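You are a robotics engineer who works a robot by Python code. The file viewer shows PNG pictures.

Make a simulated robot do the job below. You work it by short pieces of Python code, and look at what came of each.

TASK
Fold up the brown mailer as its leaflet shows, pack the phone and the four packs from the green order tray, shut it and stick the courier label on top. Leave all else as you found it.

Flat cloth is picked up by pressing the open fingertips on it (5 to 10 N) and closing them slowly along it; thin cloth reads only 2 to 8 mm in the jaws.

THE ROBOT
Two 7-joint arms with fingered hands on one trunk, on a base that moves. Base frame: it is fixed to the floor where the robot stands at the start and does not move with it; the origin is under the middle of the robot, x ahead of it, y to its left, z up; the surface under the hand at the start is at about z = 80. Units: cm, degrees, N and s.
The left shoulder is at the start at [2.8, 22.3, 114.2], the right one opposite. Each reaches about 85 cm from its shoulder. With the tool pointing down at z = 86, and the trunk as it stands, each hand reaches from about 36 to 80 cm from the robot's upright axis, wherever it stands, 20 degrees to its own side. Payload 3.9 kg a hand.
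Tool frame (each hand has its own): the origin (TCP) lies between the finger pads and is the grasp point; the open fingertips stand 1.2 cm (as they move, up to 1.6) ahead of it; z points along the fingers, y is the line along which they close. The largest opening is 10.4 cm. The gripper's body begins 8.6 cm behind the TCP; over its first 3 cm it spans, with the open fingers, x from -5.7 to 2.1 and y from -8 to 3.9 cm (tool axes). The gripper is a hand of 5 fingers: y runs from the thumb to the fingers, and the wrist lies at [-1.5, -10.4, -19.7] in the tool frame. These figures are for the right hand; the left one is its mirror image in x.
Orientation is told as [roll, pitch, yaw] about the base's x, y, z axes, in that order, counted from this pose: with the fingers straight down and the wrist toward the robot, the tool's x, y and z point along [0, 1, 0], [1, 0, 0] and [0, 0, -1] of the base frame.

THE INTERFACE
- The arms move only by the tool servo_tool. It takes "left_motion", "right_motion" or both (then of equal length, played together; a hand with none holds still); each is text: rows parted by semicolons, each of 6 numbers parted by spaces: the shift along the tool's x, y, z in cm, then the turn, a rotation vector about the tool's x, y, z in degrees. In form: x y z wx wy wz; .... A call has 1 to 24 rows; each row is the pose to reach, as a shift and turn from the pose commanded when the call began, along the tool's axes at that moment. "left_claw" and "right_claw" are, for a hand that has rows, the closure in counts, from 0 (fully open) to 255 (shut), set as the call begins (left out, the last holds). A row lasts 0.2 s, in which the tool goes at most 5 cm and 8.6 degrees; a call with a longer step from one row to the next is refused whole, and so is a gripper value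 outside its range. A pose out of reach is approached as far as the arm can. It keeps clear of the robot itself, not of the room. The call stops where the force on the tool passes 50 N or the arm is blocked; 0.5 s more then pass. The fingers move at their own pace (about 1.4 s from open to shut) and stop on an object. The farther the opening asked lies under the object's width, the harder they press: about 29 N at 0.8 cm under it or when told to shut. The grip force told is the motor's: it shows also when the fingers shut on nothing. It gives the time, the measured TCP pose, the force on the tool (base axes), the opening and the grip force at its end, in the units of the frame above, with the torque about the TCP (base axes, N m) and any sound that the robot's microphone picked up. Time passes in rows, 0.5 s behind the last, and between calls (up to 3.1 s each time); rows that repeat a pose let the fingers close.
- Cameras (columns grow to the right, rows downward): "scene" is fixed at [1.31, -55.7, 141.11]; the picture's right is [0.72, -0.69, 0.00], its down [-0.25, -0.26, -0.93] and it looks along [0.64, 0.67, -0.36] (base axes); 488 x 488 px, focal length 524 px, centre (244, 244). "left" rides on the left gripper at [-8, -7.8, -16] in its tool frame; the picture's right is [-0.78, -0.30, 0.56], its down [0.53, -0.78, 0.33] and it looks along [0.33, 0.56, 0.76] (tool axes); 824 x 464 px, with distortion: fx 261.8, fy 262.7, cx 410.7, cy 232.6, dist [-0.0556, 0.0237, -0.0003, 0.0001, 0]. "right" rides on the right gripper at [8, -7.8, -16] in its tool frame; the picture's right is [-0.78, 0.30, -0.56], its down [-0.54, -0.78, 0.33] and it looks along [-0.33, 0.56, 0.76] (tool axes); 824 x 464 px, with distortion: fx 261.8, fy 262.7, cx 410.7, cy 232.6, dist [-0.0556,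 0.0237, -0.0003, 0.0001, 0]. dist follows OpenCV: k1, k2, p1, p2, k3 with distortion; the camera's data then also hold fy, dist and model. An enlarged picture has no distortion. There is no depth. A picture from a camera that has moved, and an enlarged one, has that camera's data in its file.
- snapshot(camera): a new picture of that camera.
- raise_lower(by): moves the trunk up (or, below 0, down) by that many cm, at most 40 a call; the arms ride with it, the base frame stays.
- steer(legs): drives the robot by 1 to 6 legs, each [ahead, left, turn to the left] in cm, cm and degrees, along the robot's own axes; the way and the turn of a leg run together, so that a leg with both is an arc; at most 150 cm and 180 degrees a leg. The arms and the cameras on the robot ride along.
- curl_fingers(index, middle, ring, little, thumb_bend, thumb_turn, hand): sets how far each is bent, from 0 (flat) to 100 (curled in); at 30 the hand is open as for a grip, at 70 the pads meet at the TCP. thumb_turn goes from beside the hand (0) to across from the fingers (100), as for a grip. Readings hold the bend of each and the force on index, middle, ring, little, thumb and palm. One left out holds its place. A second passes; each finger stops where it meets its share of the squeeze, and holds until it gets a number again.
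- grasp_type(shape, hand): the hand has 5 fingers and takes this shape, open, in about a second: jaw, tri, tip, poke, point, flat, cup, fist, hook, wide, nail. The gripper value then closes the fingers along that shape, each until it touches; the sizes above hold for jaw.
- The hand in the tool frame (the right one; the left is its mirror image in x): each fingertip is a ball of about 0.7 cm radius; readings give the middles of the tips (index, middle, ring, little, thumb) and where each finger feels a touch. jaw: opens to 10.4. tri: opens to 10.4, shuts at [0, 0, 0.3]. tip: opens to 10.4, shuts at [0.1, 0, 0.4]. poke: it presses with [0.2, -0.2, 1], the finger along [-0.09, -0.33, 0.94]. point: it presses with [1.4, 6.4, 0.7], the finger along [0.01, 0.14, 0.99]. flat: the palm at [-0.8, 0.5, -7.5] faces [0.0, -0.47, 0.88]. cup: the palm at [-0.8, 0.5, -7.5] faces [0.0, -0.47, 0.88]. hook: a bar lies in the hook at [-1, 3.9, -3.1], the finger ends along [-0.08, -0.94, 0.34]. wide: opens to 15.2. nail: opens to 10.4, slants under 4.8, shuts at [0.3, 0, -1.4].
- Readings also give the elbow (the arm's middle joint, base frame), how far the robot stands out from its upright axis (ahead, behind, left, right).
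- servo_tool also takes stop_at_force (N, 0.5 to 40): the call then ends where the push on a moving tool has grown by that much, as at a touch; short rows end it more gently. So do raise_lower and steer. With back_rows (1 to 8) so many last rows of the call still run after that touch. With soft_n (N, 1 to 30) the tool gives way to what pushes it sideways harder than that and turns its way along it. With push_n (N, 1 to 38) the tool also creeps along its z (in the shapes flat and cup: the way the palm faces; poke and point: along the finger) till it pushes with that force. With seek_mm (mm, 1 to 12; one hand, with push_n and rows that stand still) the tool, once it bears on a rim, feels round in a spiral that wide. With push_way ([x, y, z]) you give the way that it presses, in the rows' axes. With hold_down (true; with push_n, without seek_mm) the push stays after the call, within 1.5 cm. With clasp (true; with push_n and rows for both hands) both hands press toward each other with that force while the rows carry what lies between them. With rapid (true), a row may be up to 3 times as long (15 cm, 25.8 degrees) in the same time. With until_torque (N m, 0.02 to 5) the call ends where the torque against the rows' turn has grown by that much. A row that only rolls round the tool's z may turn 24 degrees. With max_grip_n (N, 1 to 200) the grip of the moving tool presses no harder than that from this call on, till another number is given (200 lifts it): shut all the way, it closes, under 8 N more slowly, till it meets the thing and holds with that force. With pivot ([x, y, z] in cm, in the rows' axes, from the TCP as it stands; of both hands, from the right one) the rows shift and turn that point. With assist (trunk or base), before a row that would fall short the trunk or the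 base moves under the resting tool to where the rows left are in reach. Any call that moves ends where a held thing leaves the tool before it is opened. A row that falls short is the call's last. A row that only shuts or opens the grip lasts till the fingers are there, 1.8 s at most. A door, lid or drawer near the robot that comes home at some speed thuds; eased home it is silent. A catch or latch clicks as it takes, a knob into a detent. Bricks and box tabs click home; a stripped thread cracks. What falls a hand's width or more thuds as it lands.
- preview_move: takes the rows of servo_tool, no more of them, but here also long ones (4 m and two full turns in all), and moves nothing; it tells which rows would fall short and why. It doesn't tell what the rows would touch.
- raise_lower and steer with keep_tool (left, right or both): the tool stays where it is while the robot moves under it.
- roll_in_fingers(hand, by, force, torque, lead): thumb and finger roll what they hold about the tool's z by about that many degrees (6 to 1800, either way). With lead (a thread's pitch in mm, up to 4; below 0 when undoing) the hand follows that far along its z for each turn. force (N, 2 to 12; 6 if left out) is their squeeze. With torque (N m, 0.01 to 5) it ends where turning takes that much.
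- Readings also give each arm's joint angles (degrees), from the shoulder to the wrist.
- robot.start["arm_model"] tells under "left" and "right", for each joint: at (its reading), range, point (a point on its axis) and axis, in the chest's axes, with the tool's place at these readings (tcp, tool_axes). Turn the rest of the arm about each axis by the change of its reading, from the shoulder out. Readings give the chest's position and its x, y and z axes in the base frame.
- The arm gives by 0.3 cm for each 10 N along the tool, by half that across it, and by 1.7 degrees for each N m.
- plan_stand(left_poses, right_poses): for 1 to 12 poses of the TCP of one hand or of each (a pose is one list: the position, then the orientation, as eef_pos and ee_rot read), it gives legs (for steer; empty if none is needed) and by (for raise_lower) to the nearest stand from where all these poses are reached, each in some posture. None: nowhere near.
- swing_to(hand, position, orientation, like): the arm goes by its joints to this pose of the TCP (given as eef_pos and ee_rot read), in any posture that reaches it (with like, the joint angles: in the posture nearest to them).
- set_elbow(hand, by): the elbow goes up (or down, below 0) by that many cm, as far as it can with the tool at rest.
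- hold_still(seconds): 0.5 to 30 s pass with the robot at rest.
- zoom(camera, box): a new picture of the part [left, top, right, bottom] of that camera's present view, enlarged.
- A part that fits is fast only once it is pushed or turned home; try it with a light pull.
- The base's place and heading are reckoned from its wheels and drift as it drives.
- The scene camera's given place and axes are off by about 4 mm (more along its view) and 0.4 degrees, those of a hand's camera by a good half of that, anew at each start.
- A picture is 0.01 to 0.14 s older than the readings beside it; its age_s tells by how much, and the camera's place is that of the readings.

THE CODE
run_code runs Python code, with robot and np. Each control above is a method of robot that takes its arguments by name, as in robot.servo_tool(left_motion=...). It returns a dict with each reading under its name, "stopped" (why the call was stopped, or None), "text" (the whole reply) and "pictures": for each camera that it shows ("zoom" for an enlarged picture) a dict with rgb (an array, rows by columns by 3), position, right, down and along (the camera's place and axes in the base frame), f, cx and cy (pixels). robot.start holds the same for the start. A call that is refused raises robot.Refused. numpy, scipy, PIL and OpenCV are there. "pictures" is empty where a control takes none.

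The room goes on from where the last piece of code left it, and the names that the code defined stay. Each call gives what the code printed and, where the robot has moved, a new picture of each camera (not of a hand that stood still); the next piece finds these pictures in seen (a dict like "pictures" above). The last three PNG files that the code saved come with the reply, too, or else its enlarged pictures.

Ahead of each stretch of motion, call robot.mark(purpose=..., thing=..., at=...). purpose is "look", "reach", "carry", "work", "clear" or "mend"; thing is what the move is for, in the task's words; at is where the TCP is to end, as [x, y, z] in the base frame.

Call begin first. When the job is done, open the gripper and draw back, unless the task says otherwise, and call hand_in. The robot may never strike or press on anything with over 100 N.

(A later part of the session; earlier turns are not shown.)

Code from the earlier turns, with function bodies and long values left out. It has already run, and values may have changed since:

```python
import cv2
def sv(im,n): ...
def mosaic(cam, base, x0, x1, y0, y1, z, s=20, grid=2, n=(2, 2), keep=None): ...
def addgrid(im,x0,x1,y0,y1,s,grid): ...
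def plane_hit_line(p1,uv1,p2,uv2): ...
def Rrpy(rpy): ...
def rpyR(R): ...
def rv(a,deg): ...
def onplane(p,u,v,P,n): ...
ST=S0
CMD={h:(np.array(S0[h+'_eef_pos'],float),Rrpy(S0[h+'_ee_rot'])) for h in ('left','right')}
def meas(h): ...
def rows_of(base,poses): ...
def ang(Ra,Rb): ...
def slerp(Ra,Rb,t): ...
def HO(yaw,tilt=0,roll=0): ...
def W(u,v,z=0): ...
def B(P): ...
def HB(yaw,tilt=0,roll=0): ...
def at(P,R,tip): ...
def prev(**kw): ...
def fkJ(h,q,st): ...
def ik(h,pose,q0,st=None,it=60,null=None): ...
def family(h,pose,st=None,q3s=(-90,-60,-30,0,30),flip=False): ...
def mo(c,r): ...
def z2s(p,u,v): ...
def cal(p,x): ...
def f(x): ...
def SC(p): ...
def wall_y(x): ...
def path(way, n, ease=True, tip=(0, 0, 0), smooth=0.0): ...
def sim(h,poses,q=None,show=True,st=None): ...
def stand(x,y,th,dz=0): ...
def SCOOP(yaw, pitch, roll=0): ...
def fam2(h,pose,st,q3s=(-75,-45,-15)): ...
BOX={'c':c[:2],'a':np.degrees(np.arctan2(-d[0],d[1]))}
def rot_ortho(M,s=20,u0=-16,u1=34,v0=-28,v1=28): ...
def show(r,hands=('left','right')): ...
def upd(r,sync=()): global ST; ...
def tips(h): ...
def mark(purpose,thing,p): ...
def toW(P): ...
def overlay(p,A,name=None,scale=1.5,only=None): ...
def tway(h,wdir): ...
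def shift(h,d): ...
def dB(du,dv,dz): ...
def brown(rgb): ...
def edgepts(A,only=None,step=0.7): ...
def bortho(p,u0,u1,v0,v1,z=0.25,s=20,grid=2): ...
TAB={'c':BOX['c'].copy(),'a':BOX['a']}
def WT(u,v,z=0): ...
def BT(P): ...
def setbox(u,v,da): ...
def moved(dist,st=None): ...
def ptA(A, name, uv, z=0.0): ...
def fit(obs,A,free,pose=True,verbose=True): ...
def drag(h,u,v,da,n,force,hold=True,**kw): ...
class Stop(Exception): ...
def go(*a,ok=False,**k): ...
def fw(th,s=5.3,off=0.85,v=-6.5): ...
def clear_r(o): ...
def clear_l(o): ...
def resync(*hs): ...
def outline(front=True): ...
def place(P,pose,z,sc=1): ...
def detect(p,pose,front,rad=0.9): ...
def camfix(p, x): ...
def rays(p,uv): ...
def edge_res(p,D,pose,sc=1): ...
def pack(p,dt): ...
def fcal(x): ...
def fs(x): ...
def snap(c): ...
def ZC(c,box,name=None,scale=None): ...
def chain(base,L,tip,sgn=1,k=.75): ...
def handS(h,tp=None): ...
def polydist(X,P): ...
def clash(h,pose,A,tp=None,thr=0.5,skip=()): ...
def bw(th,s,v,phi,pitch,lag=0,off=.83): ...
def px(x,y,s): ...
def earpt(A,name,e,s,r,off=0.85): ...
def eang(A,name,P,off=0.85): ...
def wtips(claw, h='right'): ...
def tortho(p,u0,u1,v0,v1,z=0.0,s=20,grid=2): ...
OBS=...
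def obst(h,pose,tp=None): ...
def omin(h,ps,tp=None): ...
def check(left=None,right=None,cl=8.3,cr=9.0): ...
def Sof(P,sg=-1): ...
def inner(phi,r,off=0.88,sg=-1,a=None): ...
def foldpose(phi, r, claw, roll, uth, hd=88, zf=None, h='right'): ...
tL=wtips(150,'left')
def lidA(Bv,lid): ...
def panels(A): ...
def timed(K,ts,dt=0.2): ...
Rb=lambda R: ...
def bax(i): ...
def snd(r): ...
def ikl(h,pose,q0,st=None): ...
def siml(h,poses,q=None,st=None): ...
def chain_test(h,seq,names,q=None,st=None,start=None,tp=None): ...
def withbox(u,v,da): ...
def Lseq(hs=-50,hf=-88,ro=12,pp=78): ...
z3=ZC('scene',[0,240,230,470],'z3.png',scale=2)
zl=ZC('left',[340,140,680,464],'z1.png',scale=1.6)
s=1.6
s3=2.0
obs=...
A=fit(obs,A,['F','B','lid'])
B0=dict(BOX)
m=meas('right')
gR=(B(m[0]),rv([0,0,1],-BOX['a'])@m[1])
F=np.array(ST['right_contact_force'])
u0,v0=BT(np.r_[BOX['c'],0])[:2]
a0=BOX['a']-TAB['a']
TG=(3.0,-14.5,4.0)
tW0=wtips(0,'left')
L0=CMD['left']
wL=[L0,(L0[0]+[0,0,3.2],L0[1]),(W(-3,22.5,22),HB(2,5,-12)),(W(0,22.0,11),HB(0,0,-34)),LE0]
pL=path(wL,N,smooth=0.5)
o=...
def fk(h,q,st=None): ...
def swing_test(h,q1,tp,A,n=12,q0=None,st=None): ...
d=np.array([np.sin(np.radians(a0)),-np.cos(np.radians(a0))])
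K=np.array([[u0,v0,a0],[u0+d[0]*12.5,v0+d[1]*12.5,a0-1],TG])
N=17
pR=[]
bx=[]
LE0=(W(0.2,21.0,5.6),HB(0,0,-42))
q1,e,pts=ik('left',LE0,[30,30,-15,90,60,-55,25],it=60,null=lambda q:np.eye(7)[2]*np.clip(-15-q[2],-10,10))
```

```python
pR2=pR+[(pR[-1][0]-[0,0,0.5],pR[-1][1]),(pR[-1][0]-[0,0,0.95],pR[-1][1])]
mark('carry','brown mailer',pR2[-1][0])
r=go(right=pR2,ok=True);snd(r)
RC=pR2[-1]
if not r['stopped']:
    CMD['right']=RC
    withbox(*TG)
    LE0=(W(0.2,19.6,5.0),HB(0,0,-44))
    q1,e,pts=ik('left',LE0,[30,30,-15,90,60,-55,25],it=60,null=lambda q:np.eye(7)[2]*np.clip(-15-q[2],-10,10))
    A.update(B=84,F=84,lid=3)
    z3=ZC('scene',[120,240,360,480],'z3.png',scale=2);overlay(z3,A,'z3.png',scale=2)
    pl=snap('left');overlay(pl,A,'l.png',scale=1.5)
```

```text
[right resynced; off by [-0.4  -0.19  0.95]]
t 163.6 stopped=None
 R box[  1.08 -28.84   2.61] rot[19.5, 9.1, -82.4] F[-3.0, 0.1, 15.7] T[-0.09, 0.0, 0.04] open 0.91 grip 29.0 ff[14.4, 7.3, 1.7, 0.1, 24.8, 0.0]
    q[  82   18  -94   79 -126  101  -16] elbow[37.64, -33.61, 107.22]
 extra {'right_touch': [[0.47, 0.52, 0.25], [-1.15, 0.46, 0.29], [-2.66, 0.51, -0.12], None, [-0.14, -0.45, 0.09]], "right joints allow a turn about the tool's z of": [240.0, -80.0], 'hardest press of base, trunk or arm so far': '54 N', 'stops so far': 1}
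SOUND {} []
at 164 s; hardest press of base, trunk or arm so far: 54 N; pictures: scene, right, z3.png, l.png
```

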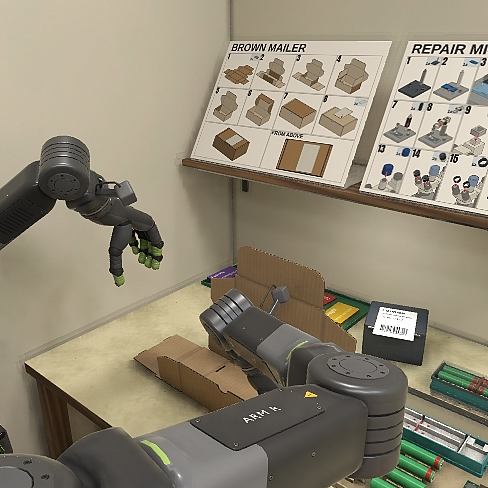

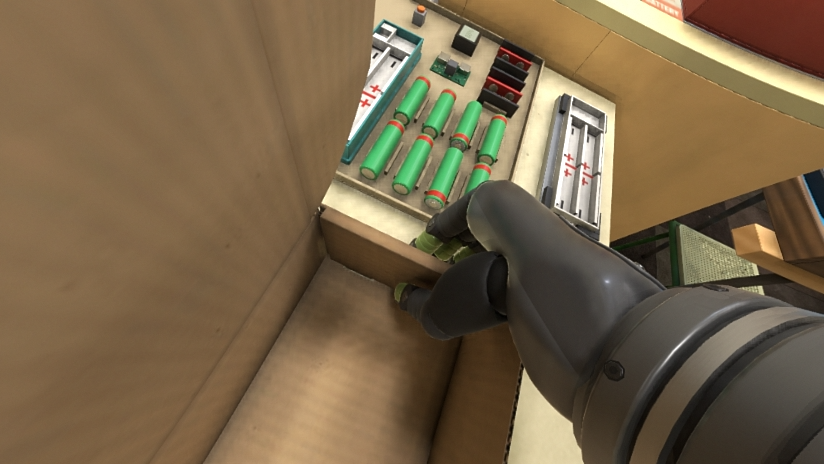

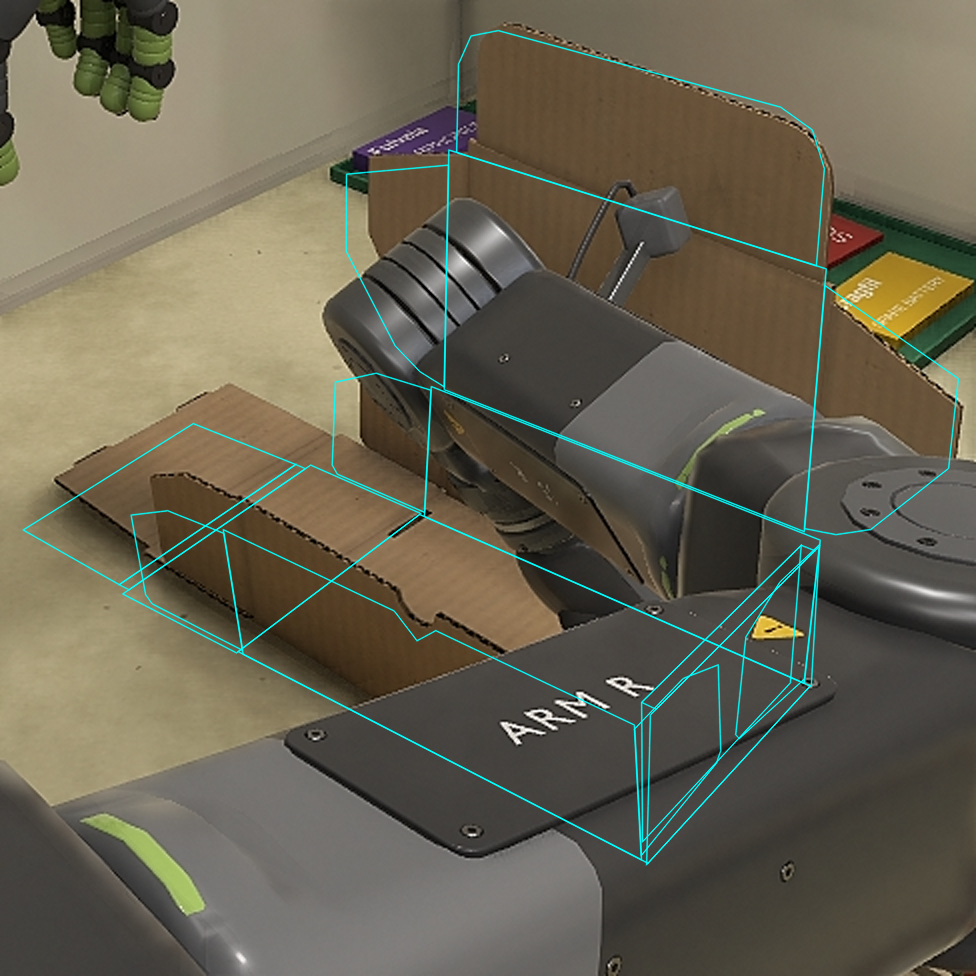

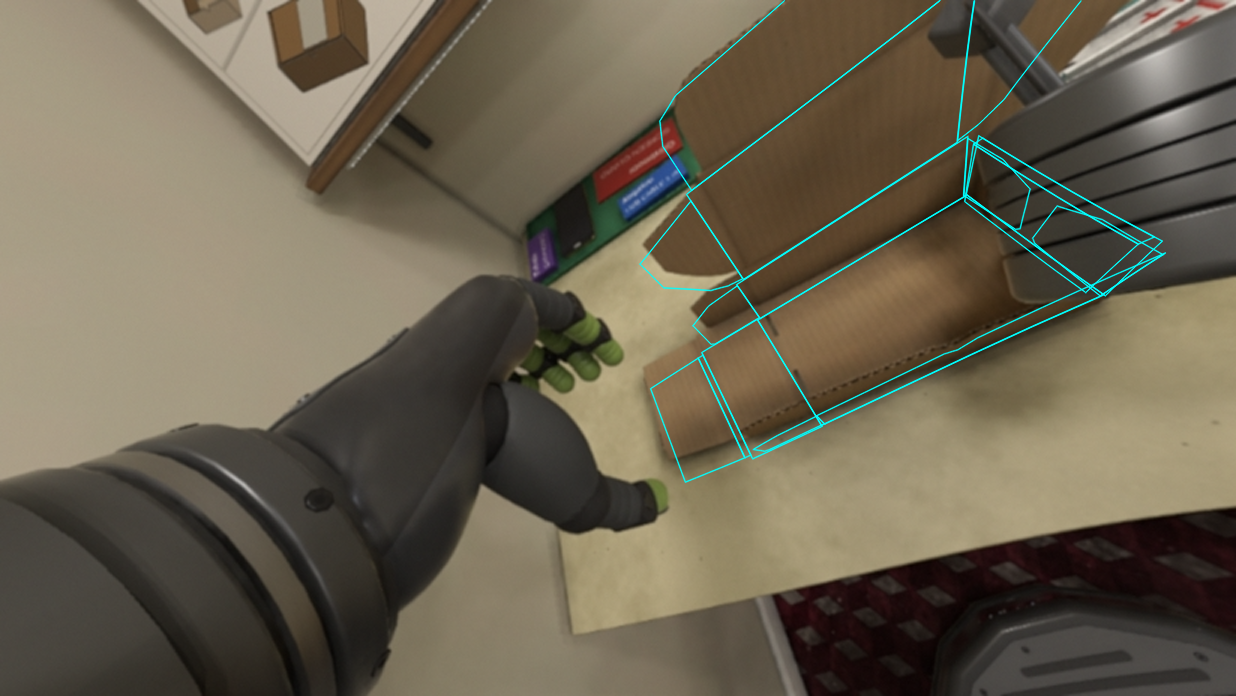

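```python
zl=ZC('left',[410,120,720,330],'z1.png',scale=1.6)
zr=snap('right')
overlay(zr,A,'r.png',scale=1.5)
```

```text
at 164 s; hardest press of base, trunk or arm so far: 54 N; pictures: z1.png, r.png
```

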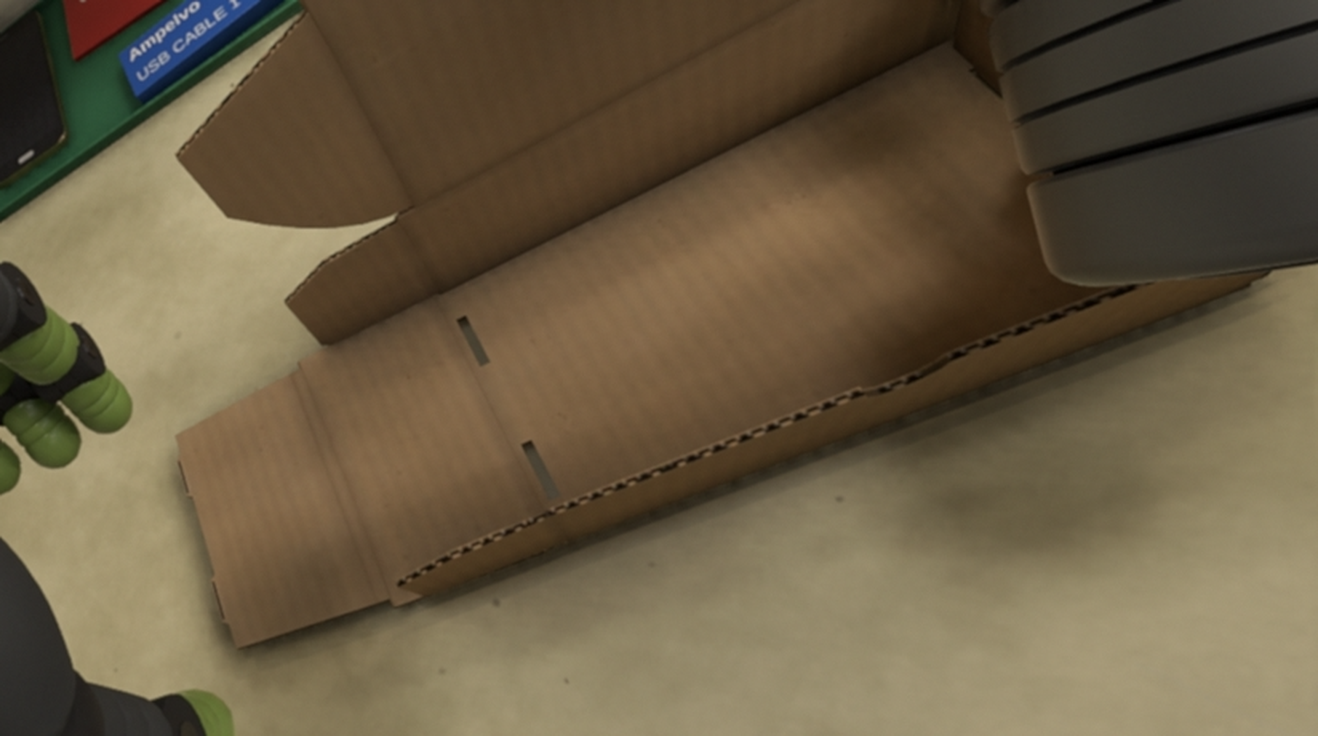

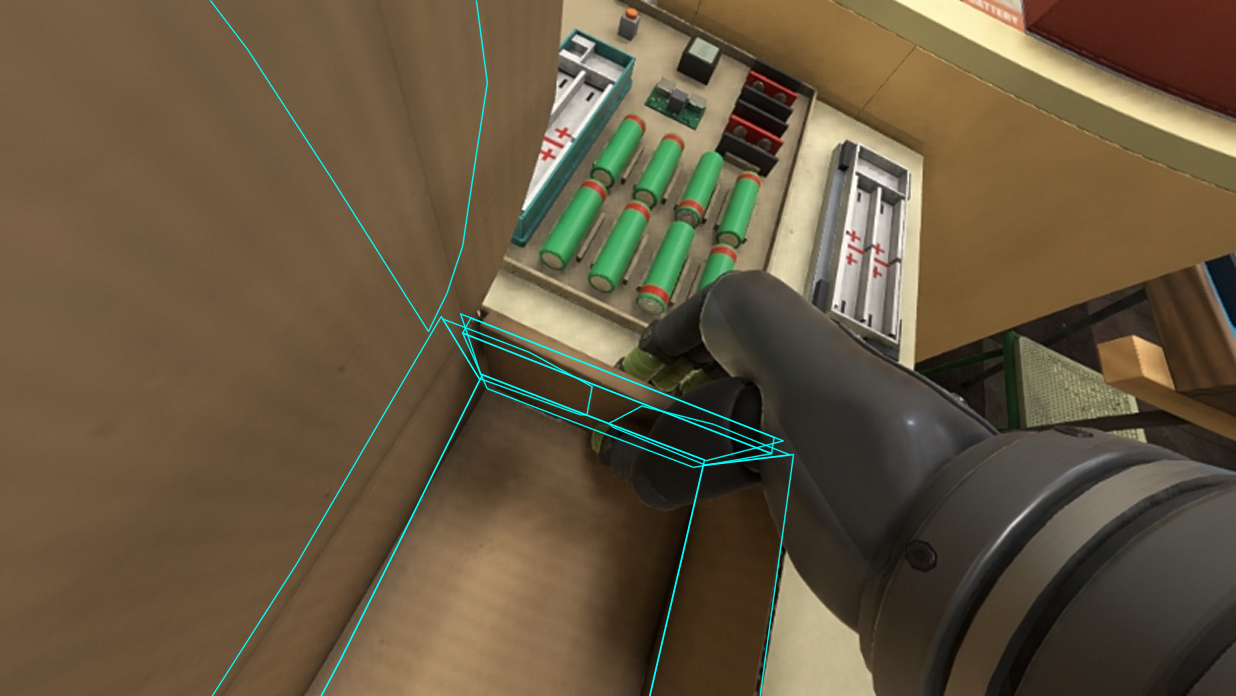

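```python
s=1.6;s3=2.0
obs=[(zl,'dL',(23,15.85),px(179,156,s)),(zl,'eBL',(11.65,16.45),px(287,300,s)),(zl,'base',(3.37,10.13),px(473,341,s)),(zl,'IL',(5.85,25.5),px(177,436,s)),(zl,'IL',(-5.85,25.5),px(239,647,s)),(zl,'eFL',(-11.65,16.45),px(399,585,s)),(zl,'SL',(-6.55,17.95),px(393,605,s)),(zl,'SL',(6.55,17.95),px(300,363,s)),(zl,'F',(-13.45,1.07),px(860,389,s)),(zl,'base',(6.3,-10.3),px(951,42,s)),
(z3,'F',(-13.45,-1.07),px(437,614,s3)),(z3,'F',(-13.45,1.07),px(398,590,s3)),(z3,'dL',(23,15.85),px(369,155,s3)),(z3,'eFL',(-11.65,16.45),px(152,477,s3)),(z3,'IL',(5.85,25.5),px(229,384,s3)),(z3,'IL',(-5.85,25.5),px(55,481,s3)),(z3,'base',(3.37,10.13),px(409,523,s3)),(z3,'dR',(23,-15.85),px(962,407,s3)),(z3,'lid',(25.9,9.72),px(471,139,s3)),(zr,'SR',(6.55,-17.95),px(482,311,1.5))]
A=fit(obs,A,['F','B','lid','roll','z','tilt'])
overlay(zl,A,'z1.png',scale=1.6);print(B(tips('right')).round(2))
```

```text
box at [  3.37 -14.48] turn -0.4 {'F': np.float64(85.0), 'B': np.float64(88.0), 'lid': np.float64(1.5), 'roll': np.float64(2.0), 'z': np.float64(0.4), 'tilt': np.float64(-0.1)} res [0.13 0.16 0.04 0.11 0.19 0.26 0.13 0.15 0.05 0.12 0.07 0.1  0.16 0.02
 0.11 0.17 0.18 0.1  0.1  0.35]
[[  0.3  -11.4    2.29]
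 [ -1.09 -11.46   1.92]
 [ -2.81 -11.56   1.72]
 [ -4.63 -12.13   2.15]
 [ -0.33  -9.65   2.62]]
at 164 s; hardest press of base, trunk or arm so far: 54 N; pictures: z1.png
```

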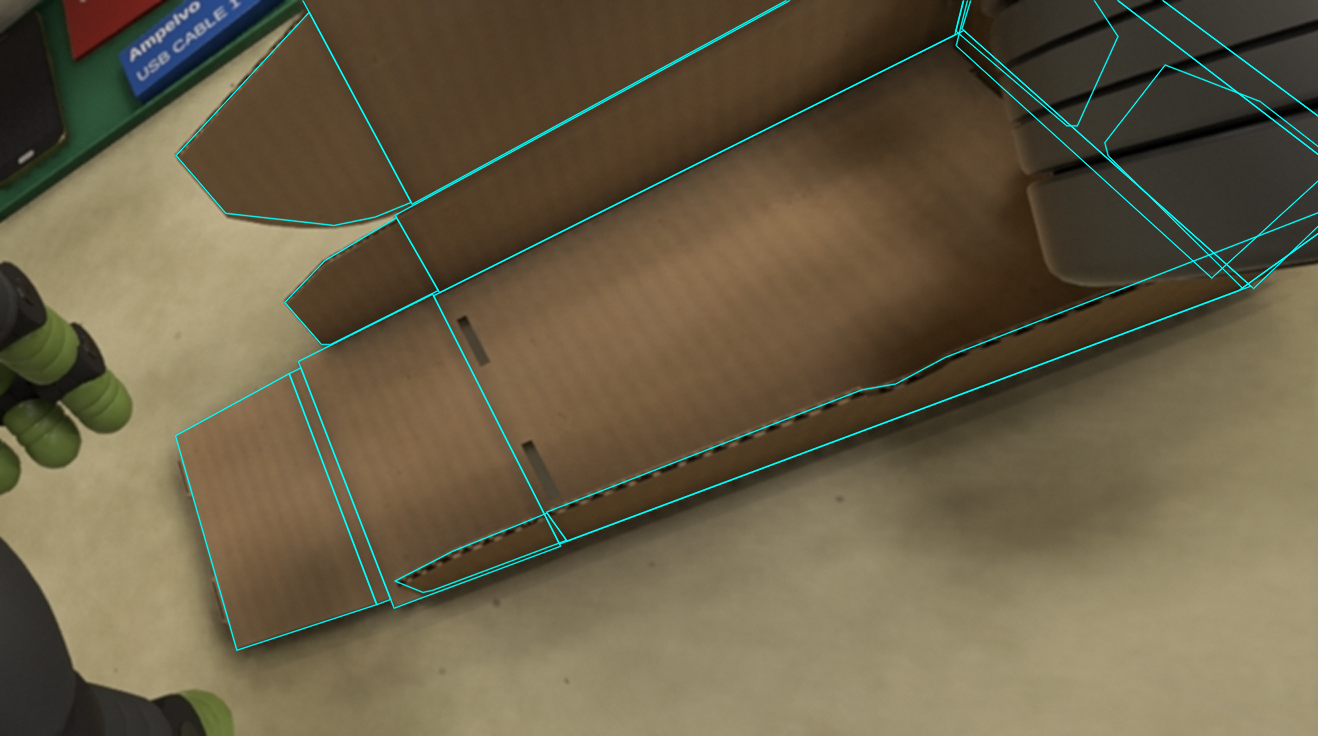

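```python
t83=wtips(83,'left');IL_=t83[0];TL_=t83[4]
RO=-44
Wa=at(W(8.0,19.0,5.6),HB(-14,0,RO),IL_)
wE=[Wa]+[at(W(*p),HB(y,0,RO),IL_) for p,y in (((7.8,16.6,5.2),-18),((7.6,14.5,5.1),-22),((5.6,14.4,5.1),-21),((3.9,13.9,5.1),-18),((3.3,13.4,5.1),-14),((3.3,13.3,5.1),-2))]
pE=path(wE,13,tip=IL_)
def ea(A,name,P): return eang(A,name,P-[0,0,0.85])
for p in pE:
    X=B(p[0]+t83@p[1].T);eb=ea(A,'eBL',X[0])
    print(X[0].round(1),X[4].round(1),eb[0],clash('left',p,dict(A,eBL=max(eb[0],0)),t83,thr=0.3),obst('left',p,t83))
q1,e,pts=ik('left',Wa,[30,30,-15,90,60,-55,25],it=60,null=lambda q:np.eye(7)[2]*np.clip(-12-q[2],-10,10));print(q1.round(),e,wall_y(pts[3][0])-pts[3][1])
swing_test('left',q1,tL,A,n=6)
o=siml('left',pE,q=q1);print([round(float(wall_y(x[2][3][0])-x[2][3][1]),1) for x in o],o[-1][0].round())
t165=wtips(165,'left')
for v in (12.6,11,9,7.6,7.0):
    p=(W(-0.15,v,4.95),HB(2,0,-48));X=B(p[0]+t165@p[1].T);eb=ea(A,'eBL',X[0]);ef=ea(A,'eFL',X[4])
    print(v,X[0].round(1),X[4].round(1),eb,ef,clash('left',p,dict(A,eBL=eb[0],eFL=ef[0]),t165,thr=0.3))
```

```text
[ 7.9 18.2  5.5] [-3.4 21.8  5.1] -4  ('table', 2.6)
[ 7.8 17.1  5.3] [-3.4 21.1  4.9] -3  ('table', 2.4)
[ 7.7 15.8  5.2] [-3.3 20.3  4.8] -3 eBL/index 0.2 ('table', 2.3)
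[ 7.5 14.5  5.1] [-3.3 19.4  4.8] -1 eBL/indexM -0.1 eBL/index -0.1 ('table', 2.2)
[ 5.9 14.4  5.1] [-5.  19.2  4.8] 22 eBL/index 0.1 ('table', 2.2)
[ 4.4 14.1  5.1] [-6.7 18.4  4.8] 43 eBL/index 0.1 ('table', 2.2)
[ 3.6 13.7  5.1] [-7.7 17.4  4.8] 55 eBL/index 0.2 ('table', 2.2)
[ 3.3 13.4  5.1] [-8.2 16.6  4.8] 60 eFL/thumb 0.2 eBL/index 0.2 ('table', 2.2)
[ 3.3 13.4  5.1] [-8.3 16.   4.8] 60 eFL/thumbM 0.0 eFL/thumb 0.1 eBL/index 0.1 ('table', 2.2)
[ 3.3 13.3  5.1] [-8.4 15.4  4.8] 60 eFL/thumbM -0.3 eFL/thumb -0.3 eBL/index 0.1 ('table', 2.2)
[ 3.3 13.3  5.1] [-8.5 14.9  4.8] 61 eFL/thumbM -0.4 eFL/thumb -0.3 eBL/index 0.2 ('table', 2.2)
[ 3.3 13.3  5.1] [-8.5 14.5  4.8] 61 eFL/thumbM -0.3 eFL/thumb -0.3 eBL/index 0.2 ('table', 2.2)
[ 3.3 13.3  5.1] [-8.6 14.2  4.8] 61 eFL/thumbM -0.3 eFL/thumb -0.2 eBL/index 0.1 ('table', 2.2)
[ 59.  17. -12.  41.  72. -77. -16.] 1.7486704662925005e-14 15.379436037940707
  0.17 [-6.4 17.9 23.5] elbow clear 8.9 ('wall', 18.9) 
  0.33 [-3.6 18.7 21.7] elbow clear 10.1 ('wall', 14.9) 
  0.50 [-1.2 19.6 19. ] elbow clear 11.4 ('wall', 10.9) 
  0.67 [ 0.7 20.4 15.4] elbow clear 12.7 ('wall', 7.1) 
  0.83 [ 2.  21.  10.9] elbow clear 14.0 ('wall', 4.1) 
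  1.00 [ 2.4 21.   5.4] elbow clear 15.4 ('wall', 2.3) 
[15.8, 16.3, 16.9, 17.6, 16.7, 16.1, 15.9, 15.9, 15.9, 16.0, 16.2, 16.3, 16.4] [ 37.  17. -12.  81.  59. -69.  15.]
12.6 [ 3.4 12.   5.1] [-3.7 12.3  4.7] (79, np.float64(4.0), np.float64(3.4)) (73, np.float64(3.4), np.float64(3.5)) eFL/thumb 0.1 eBL/index 0.1
11 [ 3.4 10.4  5.1] [-3.7 10.7  4.7] (108, np.float64(4.0), np.float64(3.1)) (102, np.float64(3.4), np.float64(3.0)) eFL/thumb 0.1 eBL/index 0.2
9 [3.4 8.4 5.1] [-3.7  8.7  4.7] (136, np.float64(4.0), np.float64(3.8)) (134, np.float64(3.4), np.float64(3.5)) eFL/thumb 0.1 eBL/index 0.1
7.6 [3.4 7.  5.1] [-3.7  7.3  4.7] (148, np.float64(4.0), np.float64(4.7)) (147, np.float64(3.4), np.float64(4.4)) eFL/thumbM 0.3 eFL/thumb 0.1 eBL/index 0.1
7.0 [3.4 6.4 5.1] [-3.7  6.7  4.7] (152, np.float64(4.0), np.float64(5.2)) (151, np.float64(3.4), np.float64(4.8)) eFL/thumbM 0.1 eFL/thumb 0.1 eBL/indexM 0.2 eBL/index 0.1 eBL/middleM 0.2 eBL/middle 0.2
at 164 s; hardest press of base, trunk or arm so far: 54 N; pictures: none, as the robot has not moved
```

```python
t66=wtips(66,'left');IL_=t66[0]
Wa=at(W(8.3,18.8,5.7),HB(-8,2,RO),IL_)
wE=[Wa]+[at(W(*p),HB(y,0,RO),IL_) for p,y in (((7.9,16.4,5.2),-11),((7.6,14.5,5.1),-14),((5.6,14.4,5.1),-17),((3.9,14.0,5.1),-16),((3.2,13.5,5.1),-13),((3.3,13.3,5.1),-2))]
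pE=path(wE,12,tip=IL_)
for p in pE:
    X=B(p[0]+t66@p[1].T);eb=ea(A,'eBL',X[0])
    print(X[0].round(1),X[4].round(1),eb[0],clash('left',p,dict(A,eBL=max(eb[0],0)),t66,thr=0.3),obst('left',p,t66))
q1,e,pts=ik('left',Wa,[30,30,-15,90,60,-55,25],it=60,null=lambda q:np.eye(7)[2]*np.clip(-14-q[2],-10,10));print(q1.round(),e,wall_y(pts[3][0])-pts[3][1])
mark('reach','brown mailer left ears',Wa[0])
r=upd(robot.swing_to(hand='left',position=[float(x) for x in Wa[0]],orientation=[float(x) for x in rpyR(Wa[1])],like=[float(x) for x in q1]),sync=('left',));show(r)
print(B(tips('left')).round(2),B(Wa[0]).round(2))
pl=snap('left');overlay(pl,A,'l.png',scale=1.5)
```

```text
[ 8.2 18.   5.5] [-4.5 20.3  5. ] -5  ('table', 2.7)
[ 8.  17.   5.3] [-4.6 19.7  4.9] -5  ('table', 2.4)
[ 7.8 15.7  5.2] [-4.7 18.9  4.8] -4  ('table', 2.3)
[ 7.3 14.5  5.1] [-5.  18.2  4.7] 2 eBL/indexM -0.0 eBL/index -0.0 ('table', 2.2)
[ 5.6 14.4  5.1] [-6.5 18.6  4.7] 26 eBL/index 0.1 ('table', 2.2)
[ 4.  14.   5.1] [-8.2 18.1  4.7] 47 eBL/index 0.1 ('table', 2.2)
[ 3.3 13.5  5.1] [-9.1 17.   4.7] 58 eBL/index 0.1 ('table', 2.2)
[ 3.2 13.5  5.1] [-9.3 16.3  4.7] 60 eBL/index 0.2 ('table', 2.2)
[ 3.2 13.4  5.1] [-9.4 15.6  4.7] 60 eBL/index 0.1 ('table', 2.2)
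[ 3.3 13.4  5.1] [-9.5 15.1  4.7] 60 eBL/index 0.1 ('table', 2.2)
[ 3.3 13.3  5.1] [-9.5 14.6  4.7] 61 eBL/index 0.2 ('table', 2.2)
[ 3.3 13.3  5.1] [-9.5 14.2  4.7] 61 eBL/index 0.1 ('table', 2.2)
[ 50.  19. -14.  57.  71. -69.  -4.] 3.266220040250494e-14 14.563418278556625
t 166.1 stopped=None
 L box[ 1.9  19.96  4.98] rot[-44.2, -1.2, -1.8] F[0.5, 0.6, 0.2] T[-0.01, 0.02, 0.01] open 6.35 grip 0.1 ff[0.1, 0.1, 0.1, 0.1, 0.0, 0.0]
    q[ 49  20 -14  59  71 -70  -2] elbow[16.23, 26.82, 93.6]
 R box[ -0.03 -10.52   2.75] rot[19.5, 9.0, -82.6] F[-2.9, 0.3, 16.5] T[-0.11, 0.0, 0.01] open 0.94 grip 28.9 ff[15.8, 8.1, 1.3, 0.0, 26.7, 0.1]
    q[  82   18  -94   79 -126  101  -16] elbow[37.64, -33.61, 107.22]
 extra {'right_touch': [[0.35, 0.46, 0.21], [-1.15, 0.5, 0.29], [-2.73, 0.53, -0.1], None, [-0.15, -0.43, 0.07]], 'hardest press of base, trunk or arm so far': '54 N', 'stops so far': 1}
[[ 5.58 18.8   5.15]
 [ 5.7  20.    4.  ]
 [ 6.03 21.44  3.13]
 [ 6.52 23.27  3.01]
 [-1.91 20.13  4.66]] [ 2.   19.91  5.06]
at 166 s; hardest press of base, trunk or arm so far: 54 N; pictures: scene, left, l.png
```

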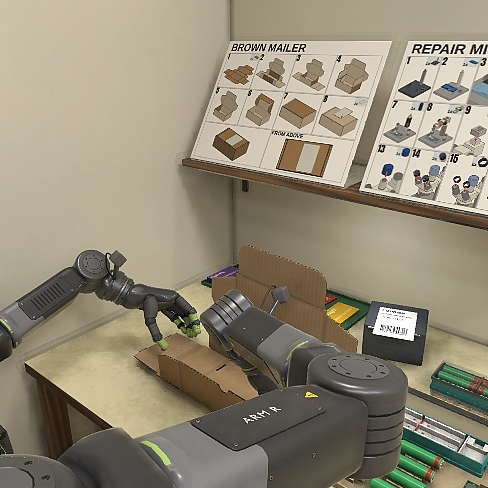

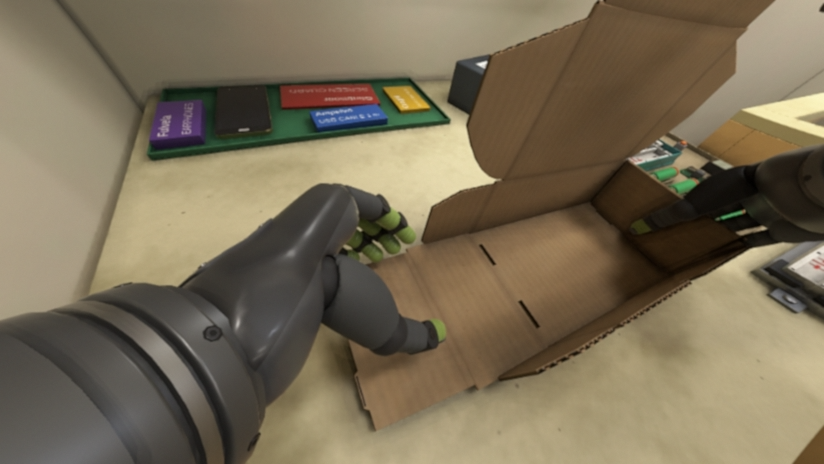

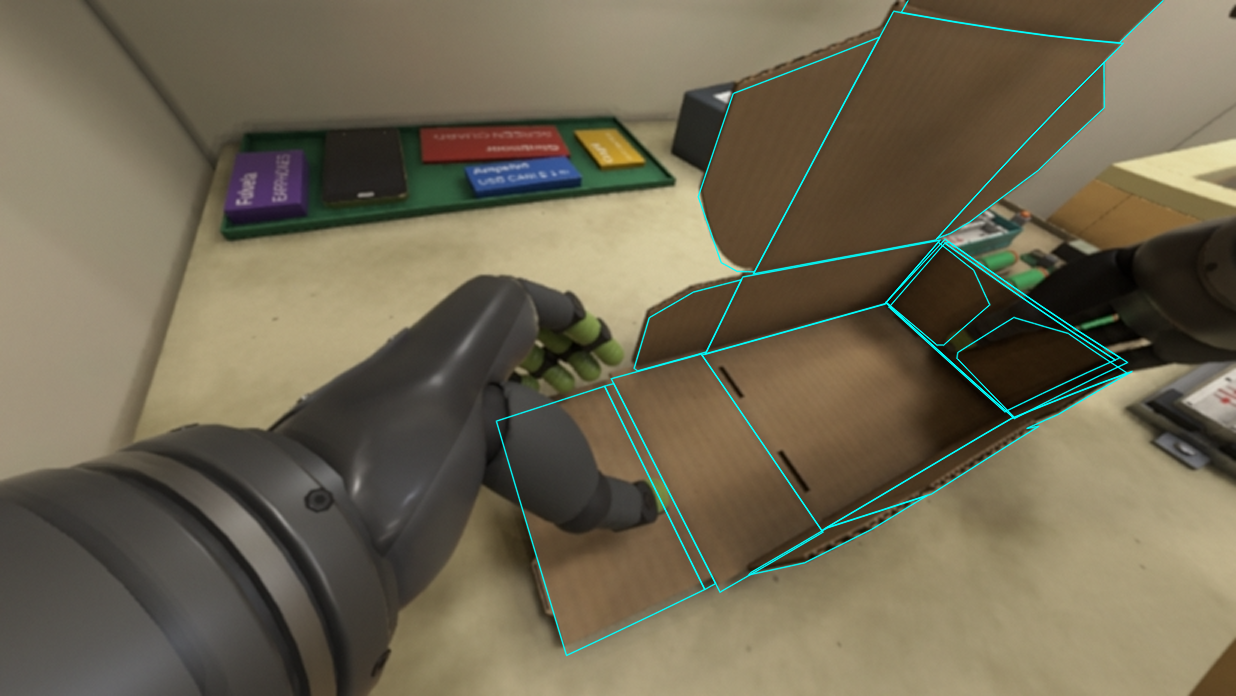

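```python
pE2=[(CMD['left'][0]*0.5+Wa[0]*0.5,Wa[1])]+pE
check(left=pE2)
mark('work','brown mailer left ears',pE2[-1][0])
r=go(left=pE2,left_claw=66,ok=True)
print(B(tips('left')).round(2))
pl=snap('left');overlay(pl,dict(A,eBL=60),'l.png',scale=1.5)
```

```text
check left err 0.02 clear 14.4 q [ 36  20 -15  83  61 -67  17] elbow [11. 26. 89.]
  [left off [ 0.17 -0.05  0.06] 0.3 deg]
t 169.1 stopped=None
 L box[-2.91 13.84  4.68] rot[-44.0, -0.3, 2.9] F[0.2, 1.8, 0.2] T[-0.02, -0.03, 0.07] open 11.27 grip 0.0 ff[1.1, 0.0, 0.0, 0.0, 0.0, 0.1]
    q[ 36  20 -15  84  61 -67  18] elbow[11.48, 25.54, 88.64]
 extra {'left_touch': [[-1.04, 6.08, 0.47], None, None, None, None], 'right_touch': [[0.38, 0.48, 0.24], [-1.07, 0.43, 0.4], [-2.77, 0.58, -0.07], None, [-0.12, -0.33, 0.04]], "left joints allow a turn about the tool's z of": [80.0, -130.0], 'hardest press of base, trunk or arm so far': '54 N', 'stops so far': 1}
[[ 3.31 13.12  5.08]
 [ 3.43 14.27  3.82]
 [ 3.51 15.7   2.92]
 [ 3.34 18.27  3.36]
 [-9.29 14.11  4.76]]
at 169 s; hardest press of base, trunk or arm so far: 54 N; pictures: scene, left, l.png
```

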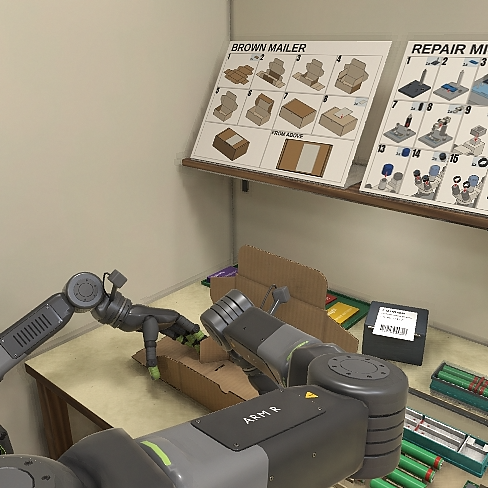

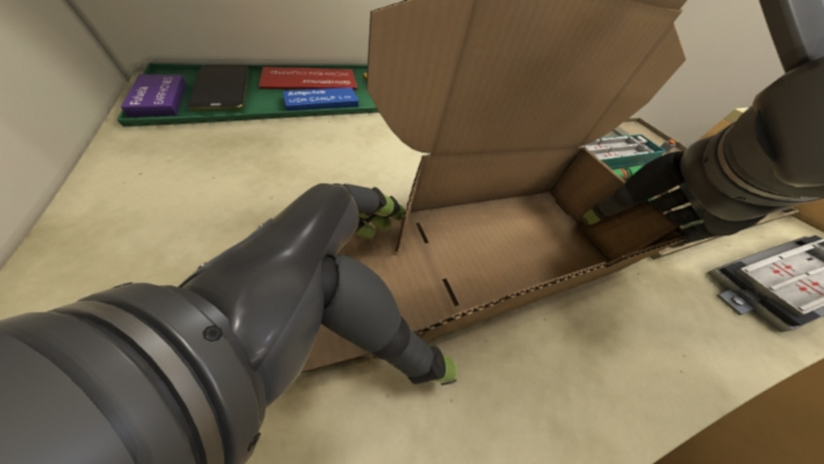

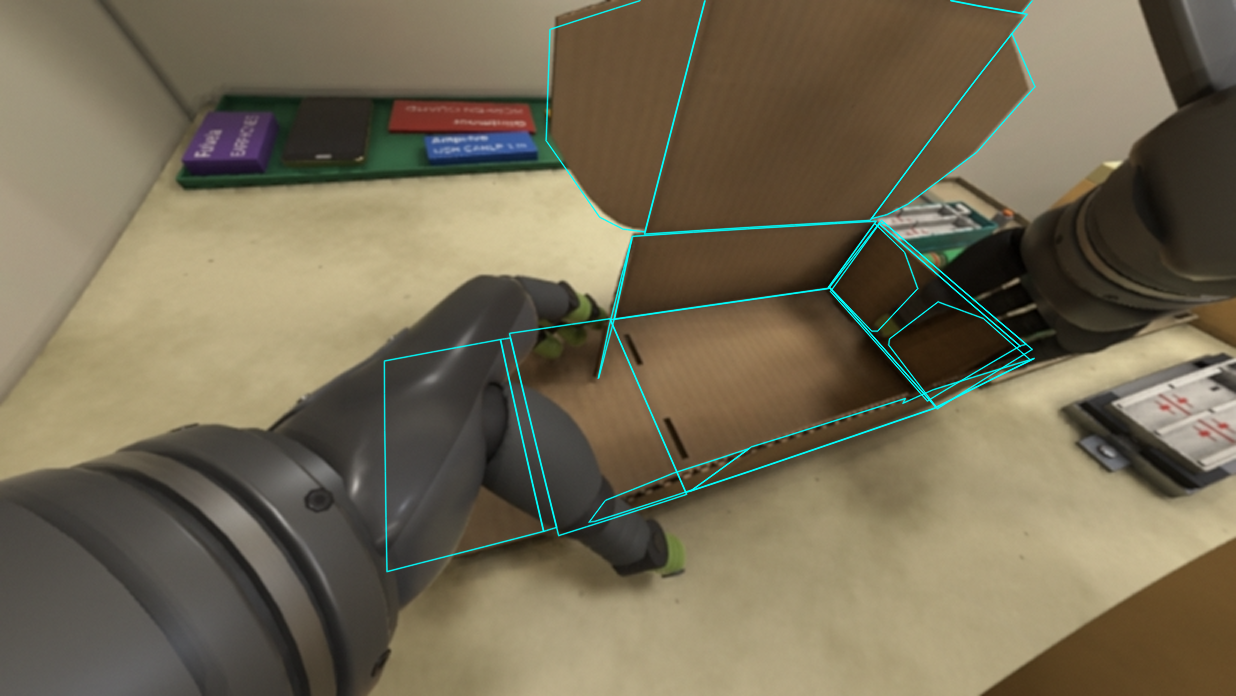

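```python
import inspect
pl=snap('left');pr=snap('right');ps_=snap('scene')
A2=dict(A,eBL=60)
overlay(pl,A2,'l.png',1.5);overlay(pr,A2,'r.png',1.5);sv(cv2.resize(ps_['rgb'],None,fx=2,fy=2),'s.png')
print(B(CMD['left'][0]),B(meas('left')[0]) if True else '',tips('left'))
```

```text
[-3.08061076 13.90135479  4.62211887] [-2.91085343 13.838797    4.68      ] [[57.75573674 12.03773997 85.07861501]
 [57.78350258 13.20123997 83.81925136]
 [57.73619291 14.6237627  82.91775766]
 [57.35436112 17.17427687 83.35728231]
 [45.12489951 11.96170675 84.7607001 ]]
at 169 s; hardest press of base, trunk or arm so far: 54 N; pictures: l.png, r.png, s.png
```

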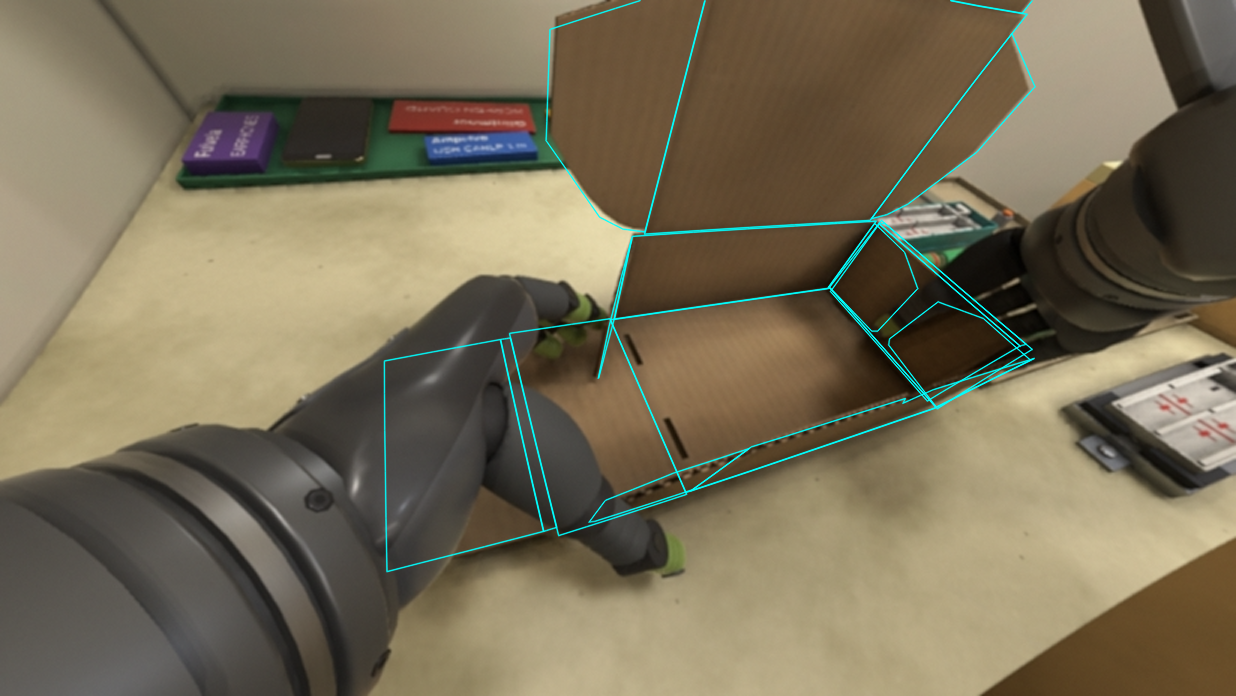

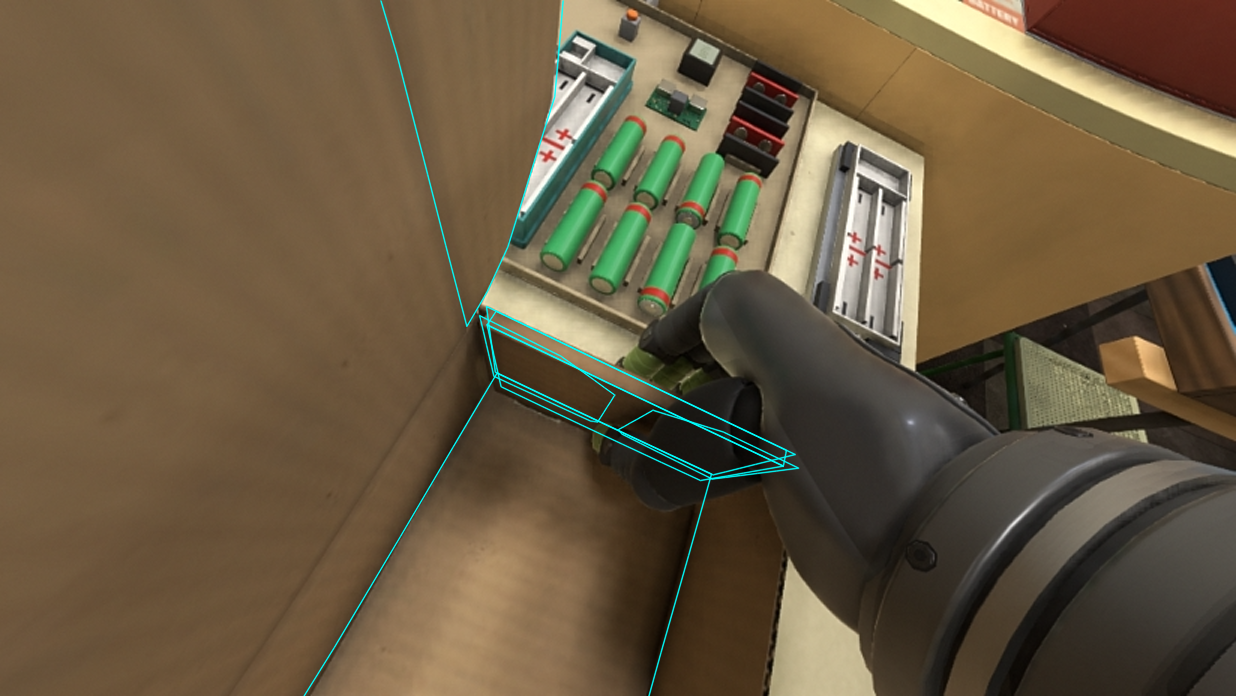

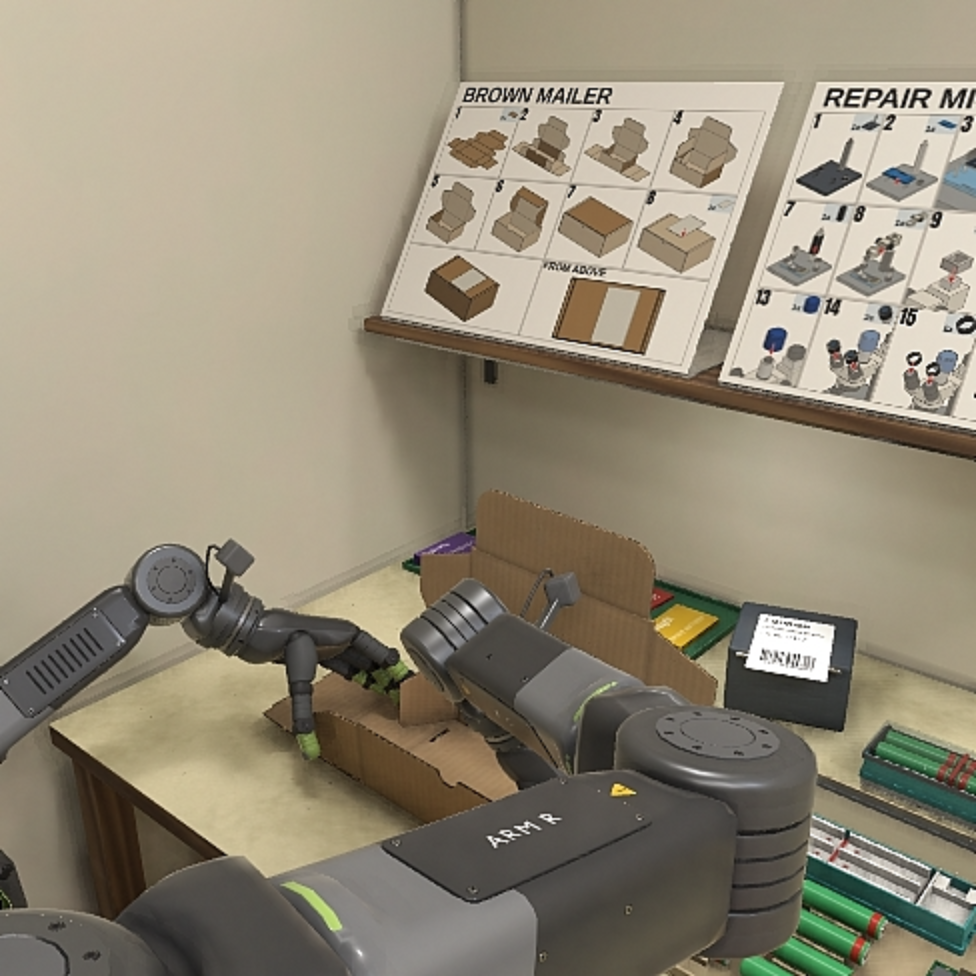

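```python
p0=CMD['left'];p1=(W(-0.15,12.6,4.95),HB(2,0,-48));p2=(W(-0.15,7.3,4.75),HB(2,0,-49))
ps=timed([p0,p1,(W(-0.15,11.2,4.95),HB(2,0,-48)),p2],[0,0.8,1.4,2.6])
t=wtips(165,'left')
for k in [3,6,8,10,12]:
    X=B(ps[k][0]+t@ps[k][1].T);print(k,X[0].round(1),X[4].round(1),eang(A,'eBL',X[0]),eang(A,'eFL',X[4]))
o=check(left=ps)
mark('work','left ears of the mailer',p2[0])
r=go(left=ps,left_claw=165,stop_at_force=14)
print(r['stopped'],B(tips('left')).round(1))
```

```text
3 [ 3.4 12.   5.1] [-3.7 12.3  4.7] (79, np.float64(4.8), np.float64(3.5)) (74, np.float64(4.3), np.float64(3.6))
6 [ 3.4 10.6  5.1] [-3.7 10.9  4.7] (104, np.float64(4.8), np.float64(3.1)) (98, np.float64(4.3), np.float64(3.1))
8 [3.4 9.3 5.1] [-3.7  9.6  4.7] (125, np.float64(4.8), np.float64(3.4)) (121, np.float64(4.2), np.float64(3.2))
10 [3.4 8.  5. ] [-3.7  8.3  4.6] (140, np.float64(4.7), np.float64(4.0)) (137, np.float64(4.1), np.float64(3.8))
12 [3.4 6.7 4.9] [-3.7  7.   4.5] (150, np.float64(4.6), np.float64(4.9)) (148, np.float64(4.1), np.float64(4.6))
  check left err 0.01 clear 15.7 q [ 38  11 -18  80  54 -61  24] elbow [13. 21. 88.]
  [left off [ 0.22 -0.08  0.02] 0.6 deg]
t 173.2 stopped=None
 L box[0.07 7.2  4.77] rot[-48.6, -0.4, 6.8] F[-0.1, 1.5, 0.8] T[-0.02, 0.01, -0.02] open 5.35 grip 0.8 ff[0.8, 0.0, 0.0, 0.0, 1.3, 0.0]
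    q[ 38  13 -19  80  55 -60  25] elbow[13.68, 21.81, 88.64]
 extra {'left_touch': [[-1.0, 3.99, 0.51], None, None, None, [-0.11, -4.97, -1.55]], 'right_touch': [[0.42, 0.61, 0.32], [-1.07, 0.49, 0.23], [-2.69, 0.36, 0.02], None, [-0.06, -0.42, 0.04]], "left joints allow a turn about the tool's z of": [70.0, -120.0], 'hardest press of base, trunk or arm so far': '54 N', 'stops so far': 1}
None [[ 3.4  6.7  5. ]
 [ 3.4  7.7  3.7]
 [ 3.4  9.1  2.7]
 [ 3.5 11.   2.3]
 [-3.6  6.9  4.5]]
at 173 s; hardest press of base, trunk or arm so far: 54 N; pictures: scene, left
```

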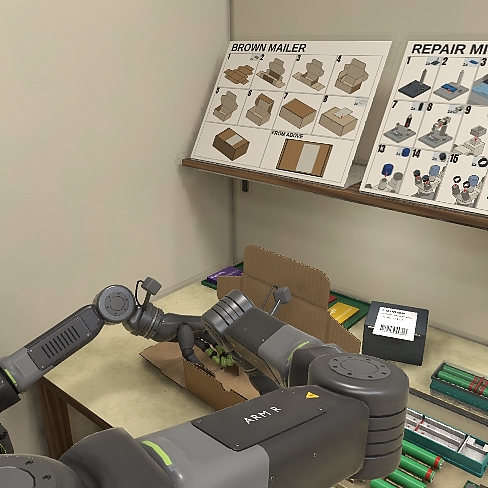

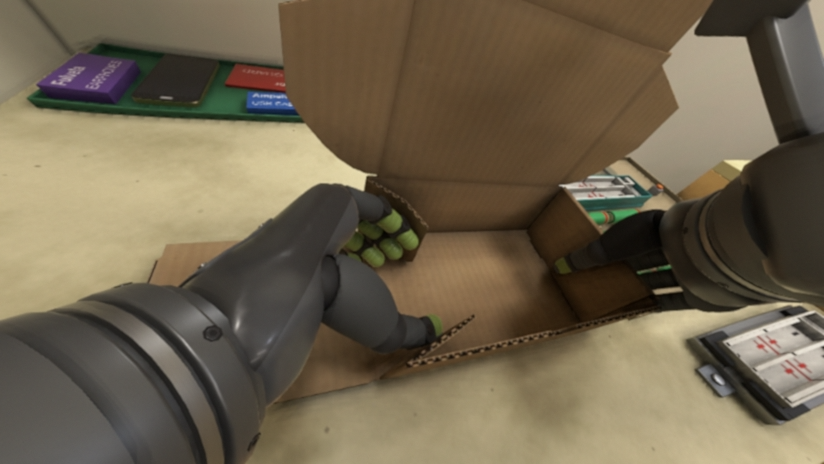

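```python
print(OBS)
S,N=Lseq()
for s,n in zip(S,N): print(n,B(s[0]).round(1),round(ang(CMD['left'][1],s[1])))
```

```text
{'btray': (-3.3, 10, -62, -30.3, 2.5), 'btray2': (10, 28, -62, -30.3, 4.5), 'holder': (-13.7, -6.3, -58, -35.2, 3.3), 'printer': (29, 45, -35, -19, 9.5), 'htab': (-11.4, -8.9, -35.3, -33.3, 1.2)}
ears0 [ 0.  16.2  3.3] 4
ears1 [0.  6.9 4.2] 2
scoop [-3.  24.9  8.1] 114
lift [-2.9 20.3 10.7] 107
up [-2.  13.2 10.9] 102
f60 [-1.4  9.5  8.1] 81
pinch [-0.3 10.   2.9] 90
at 173 s; hardest press of base, trunk or arm so far: 54 N; pictures: none, as the robot has not moved
```

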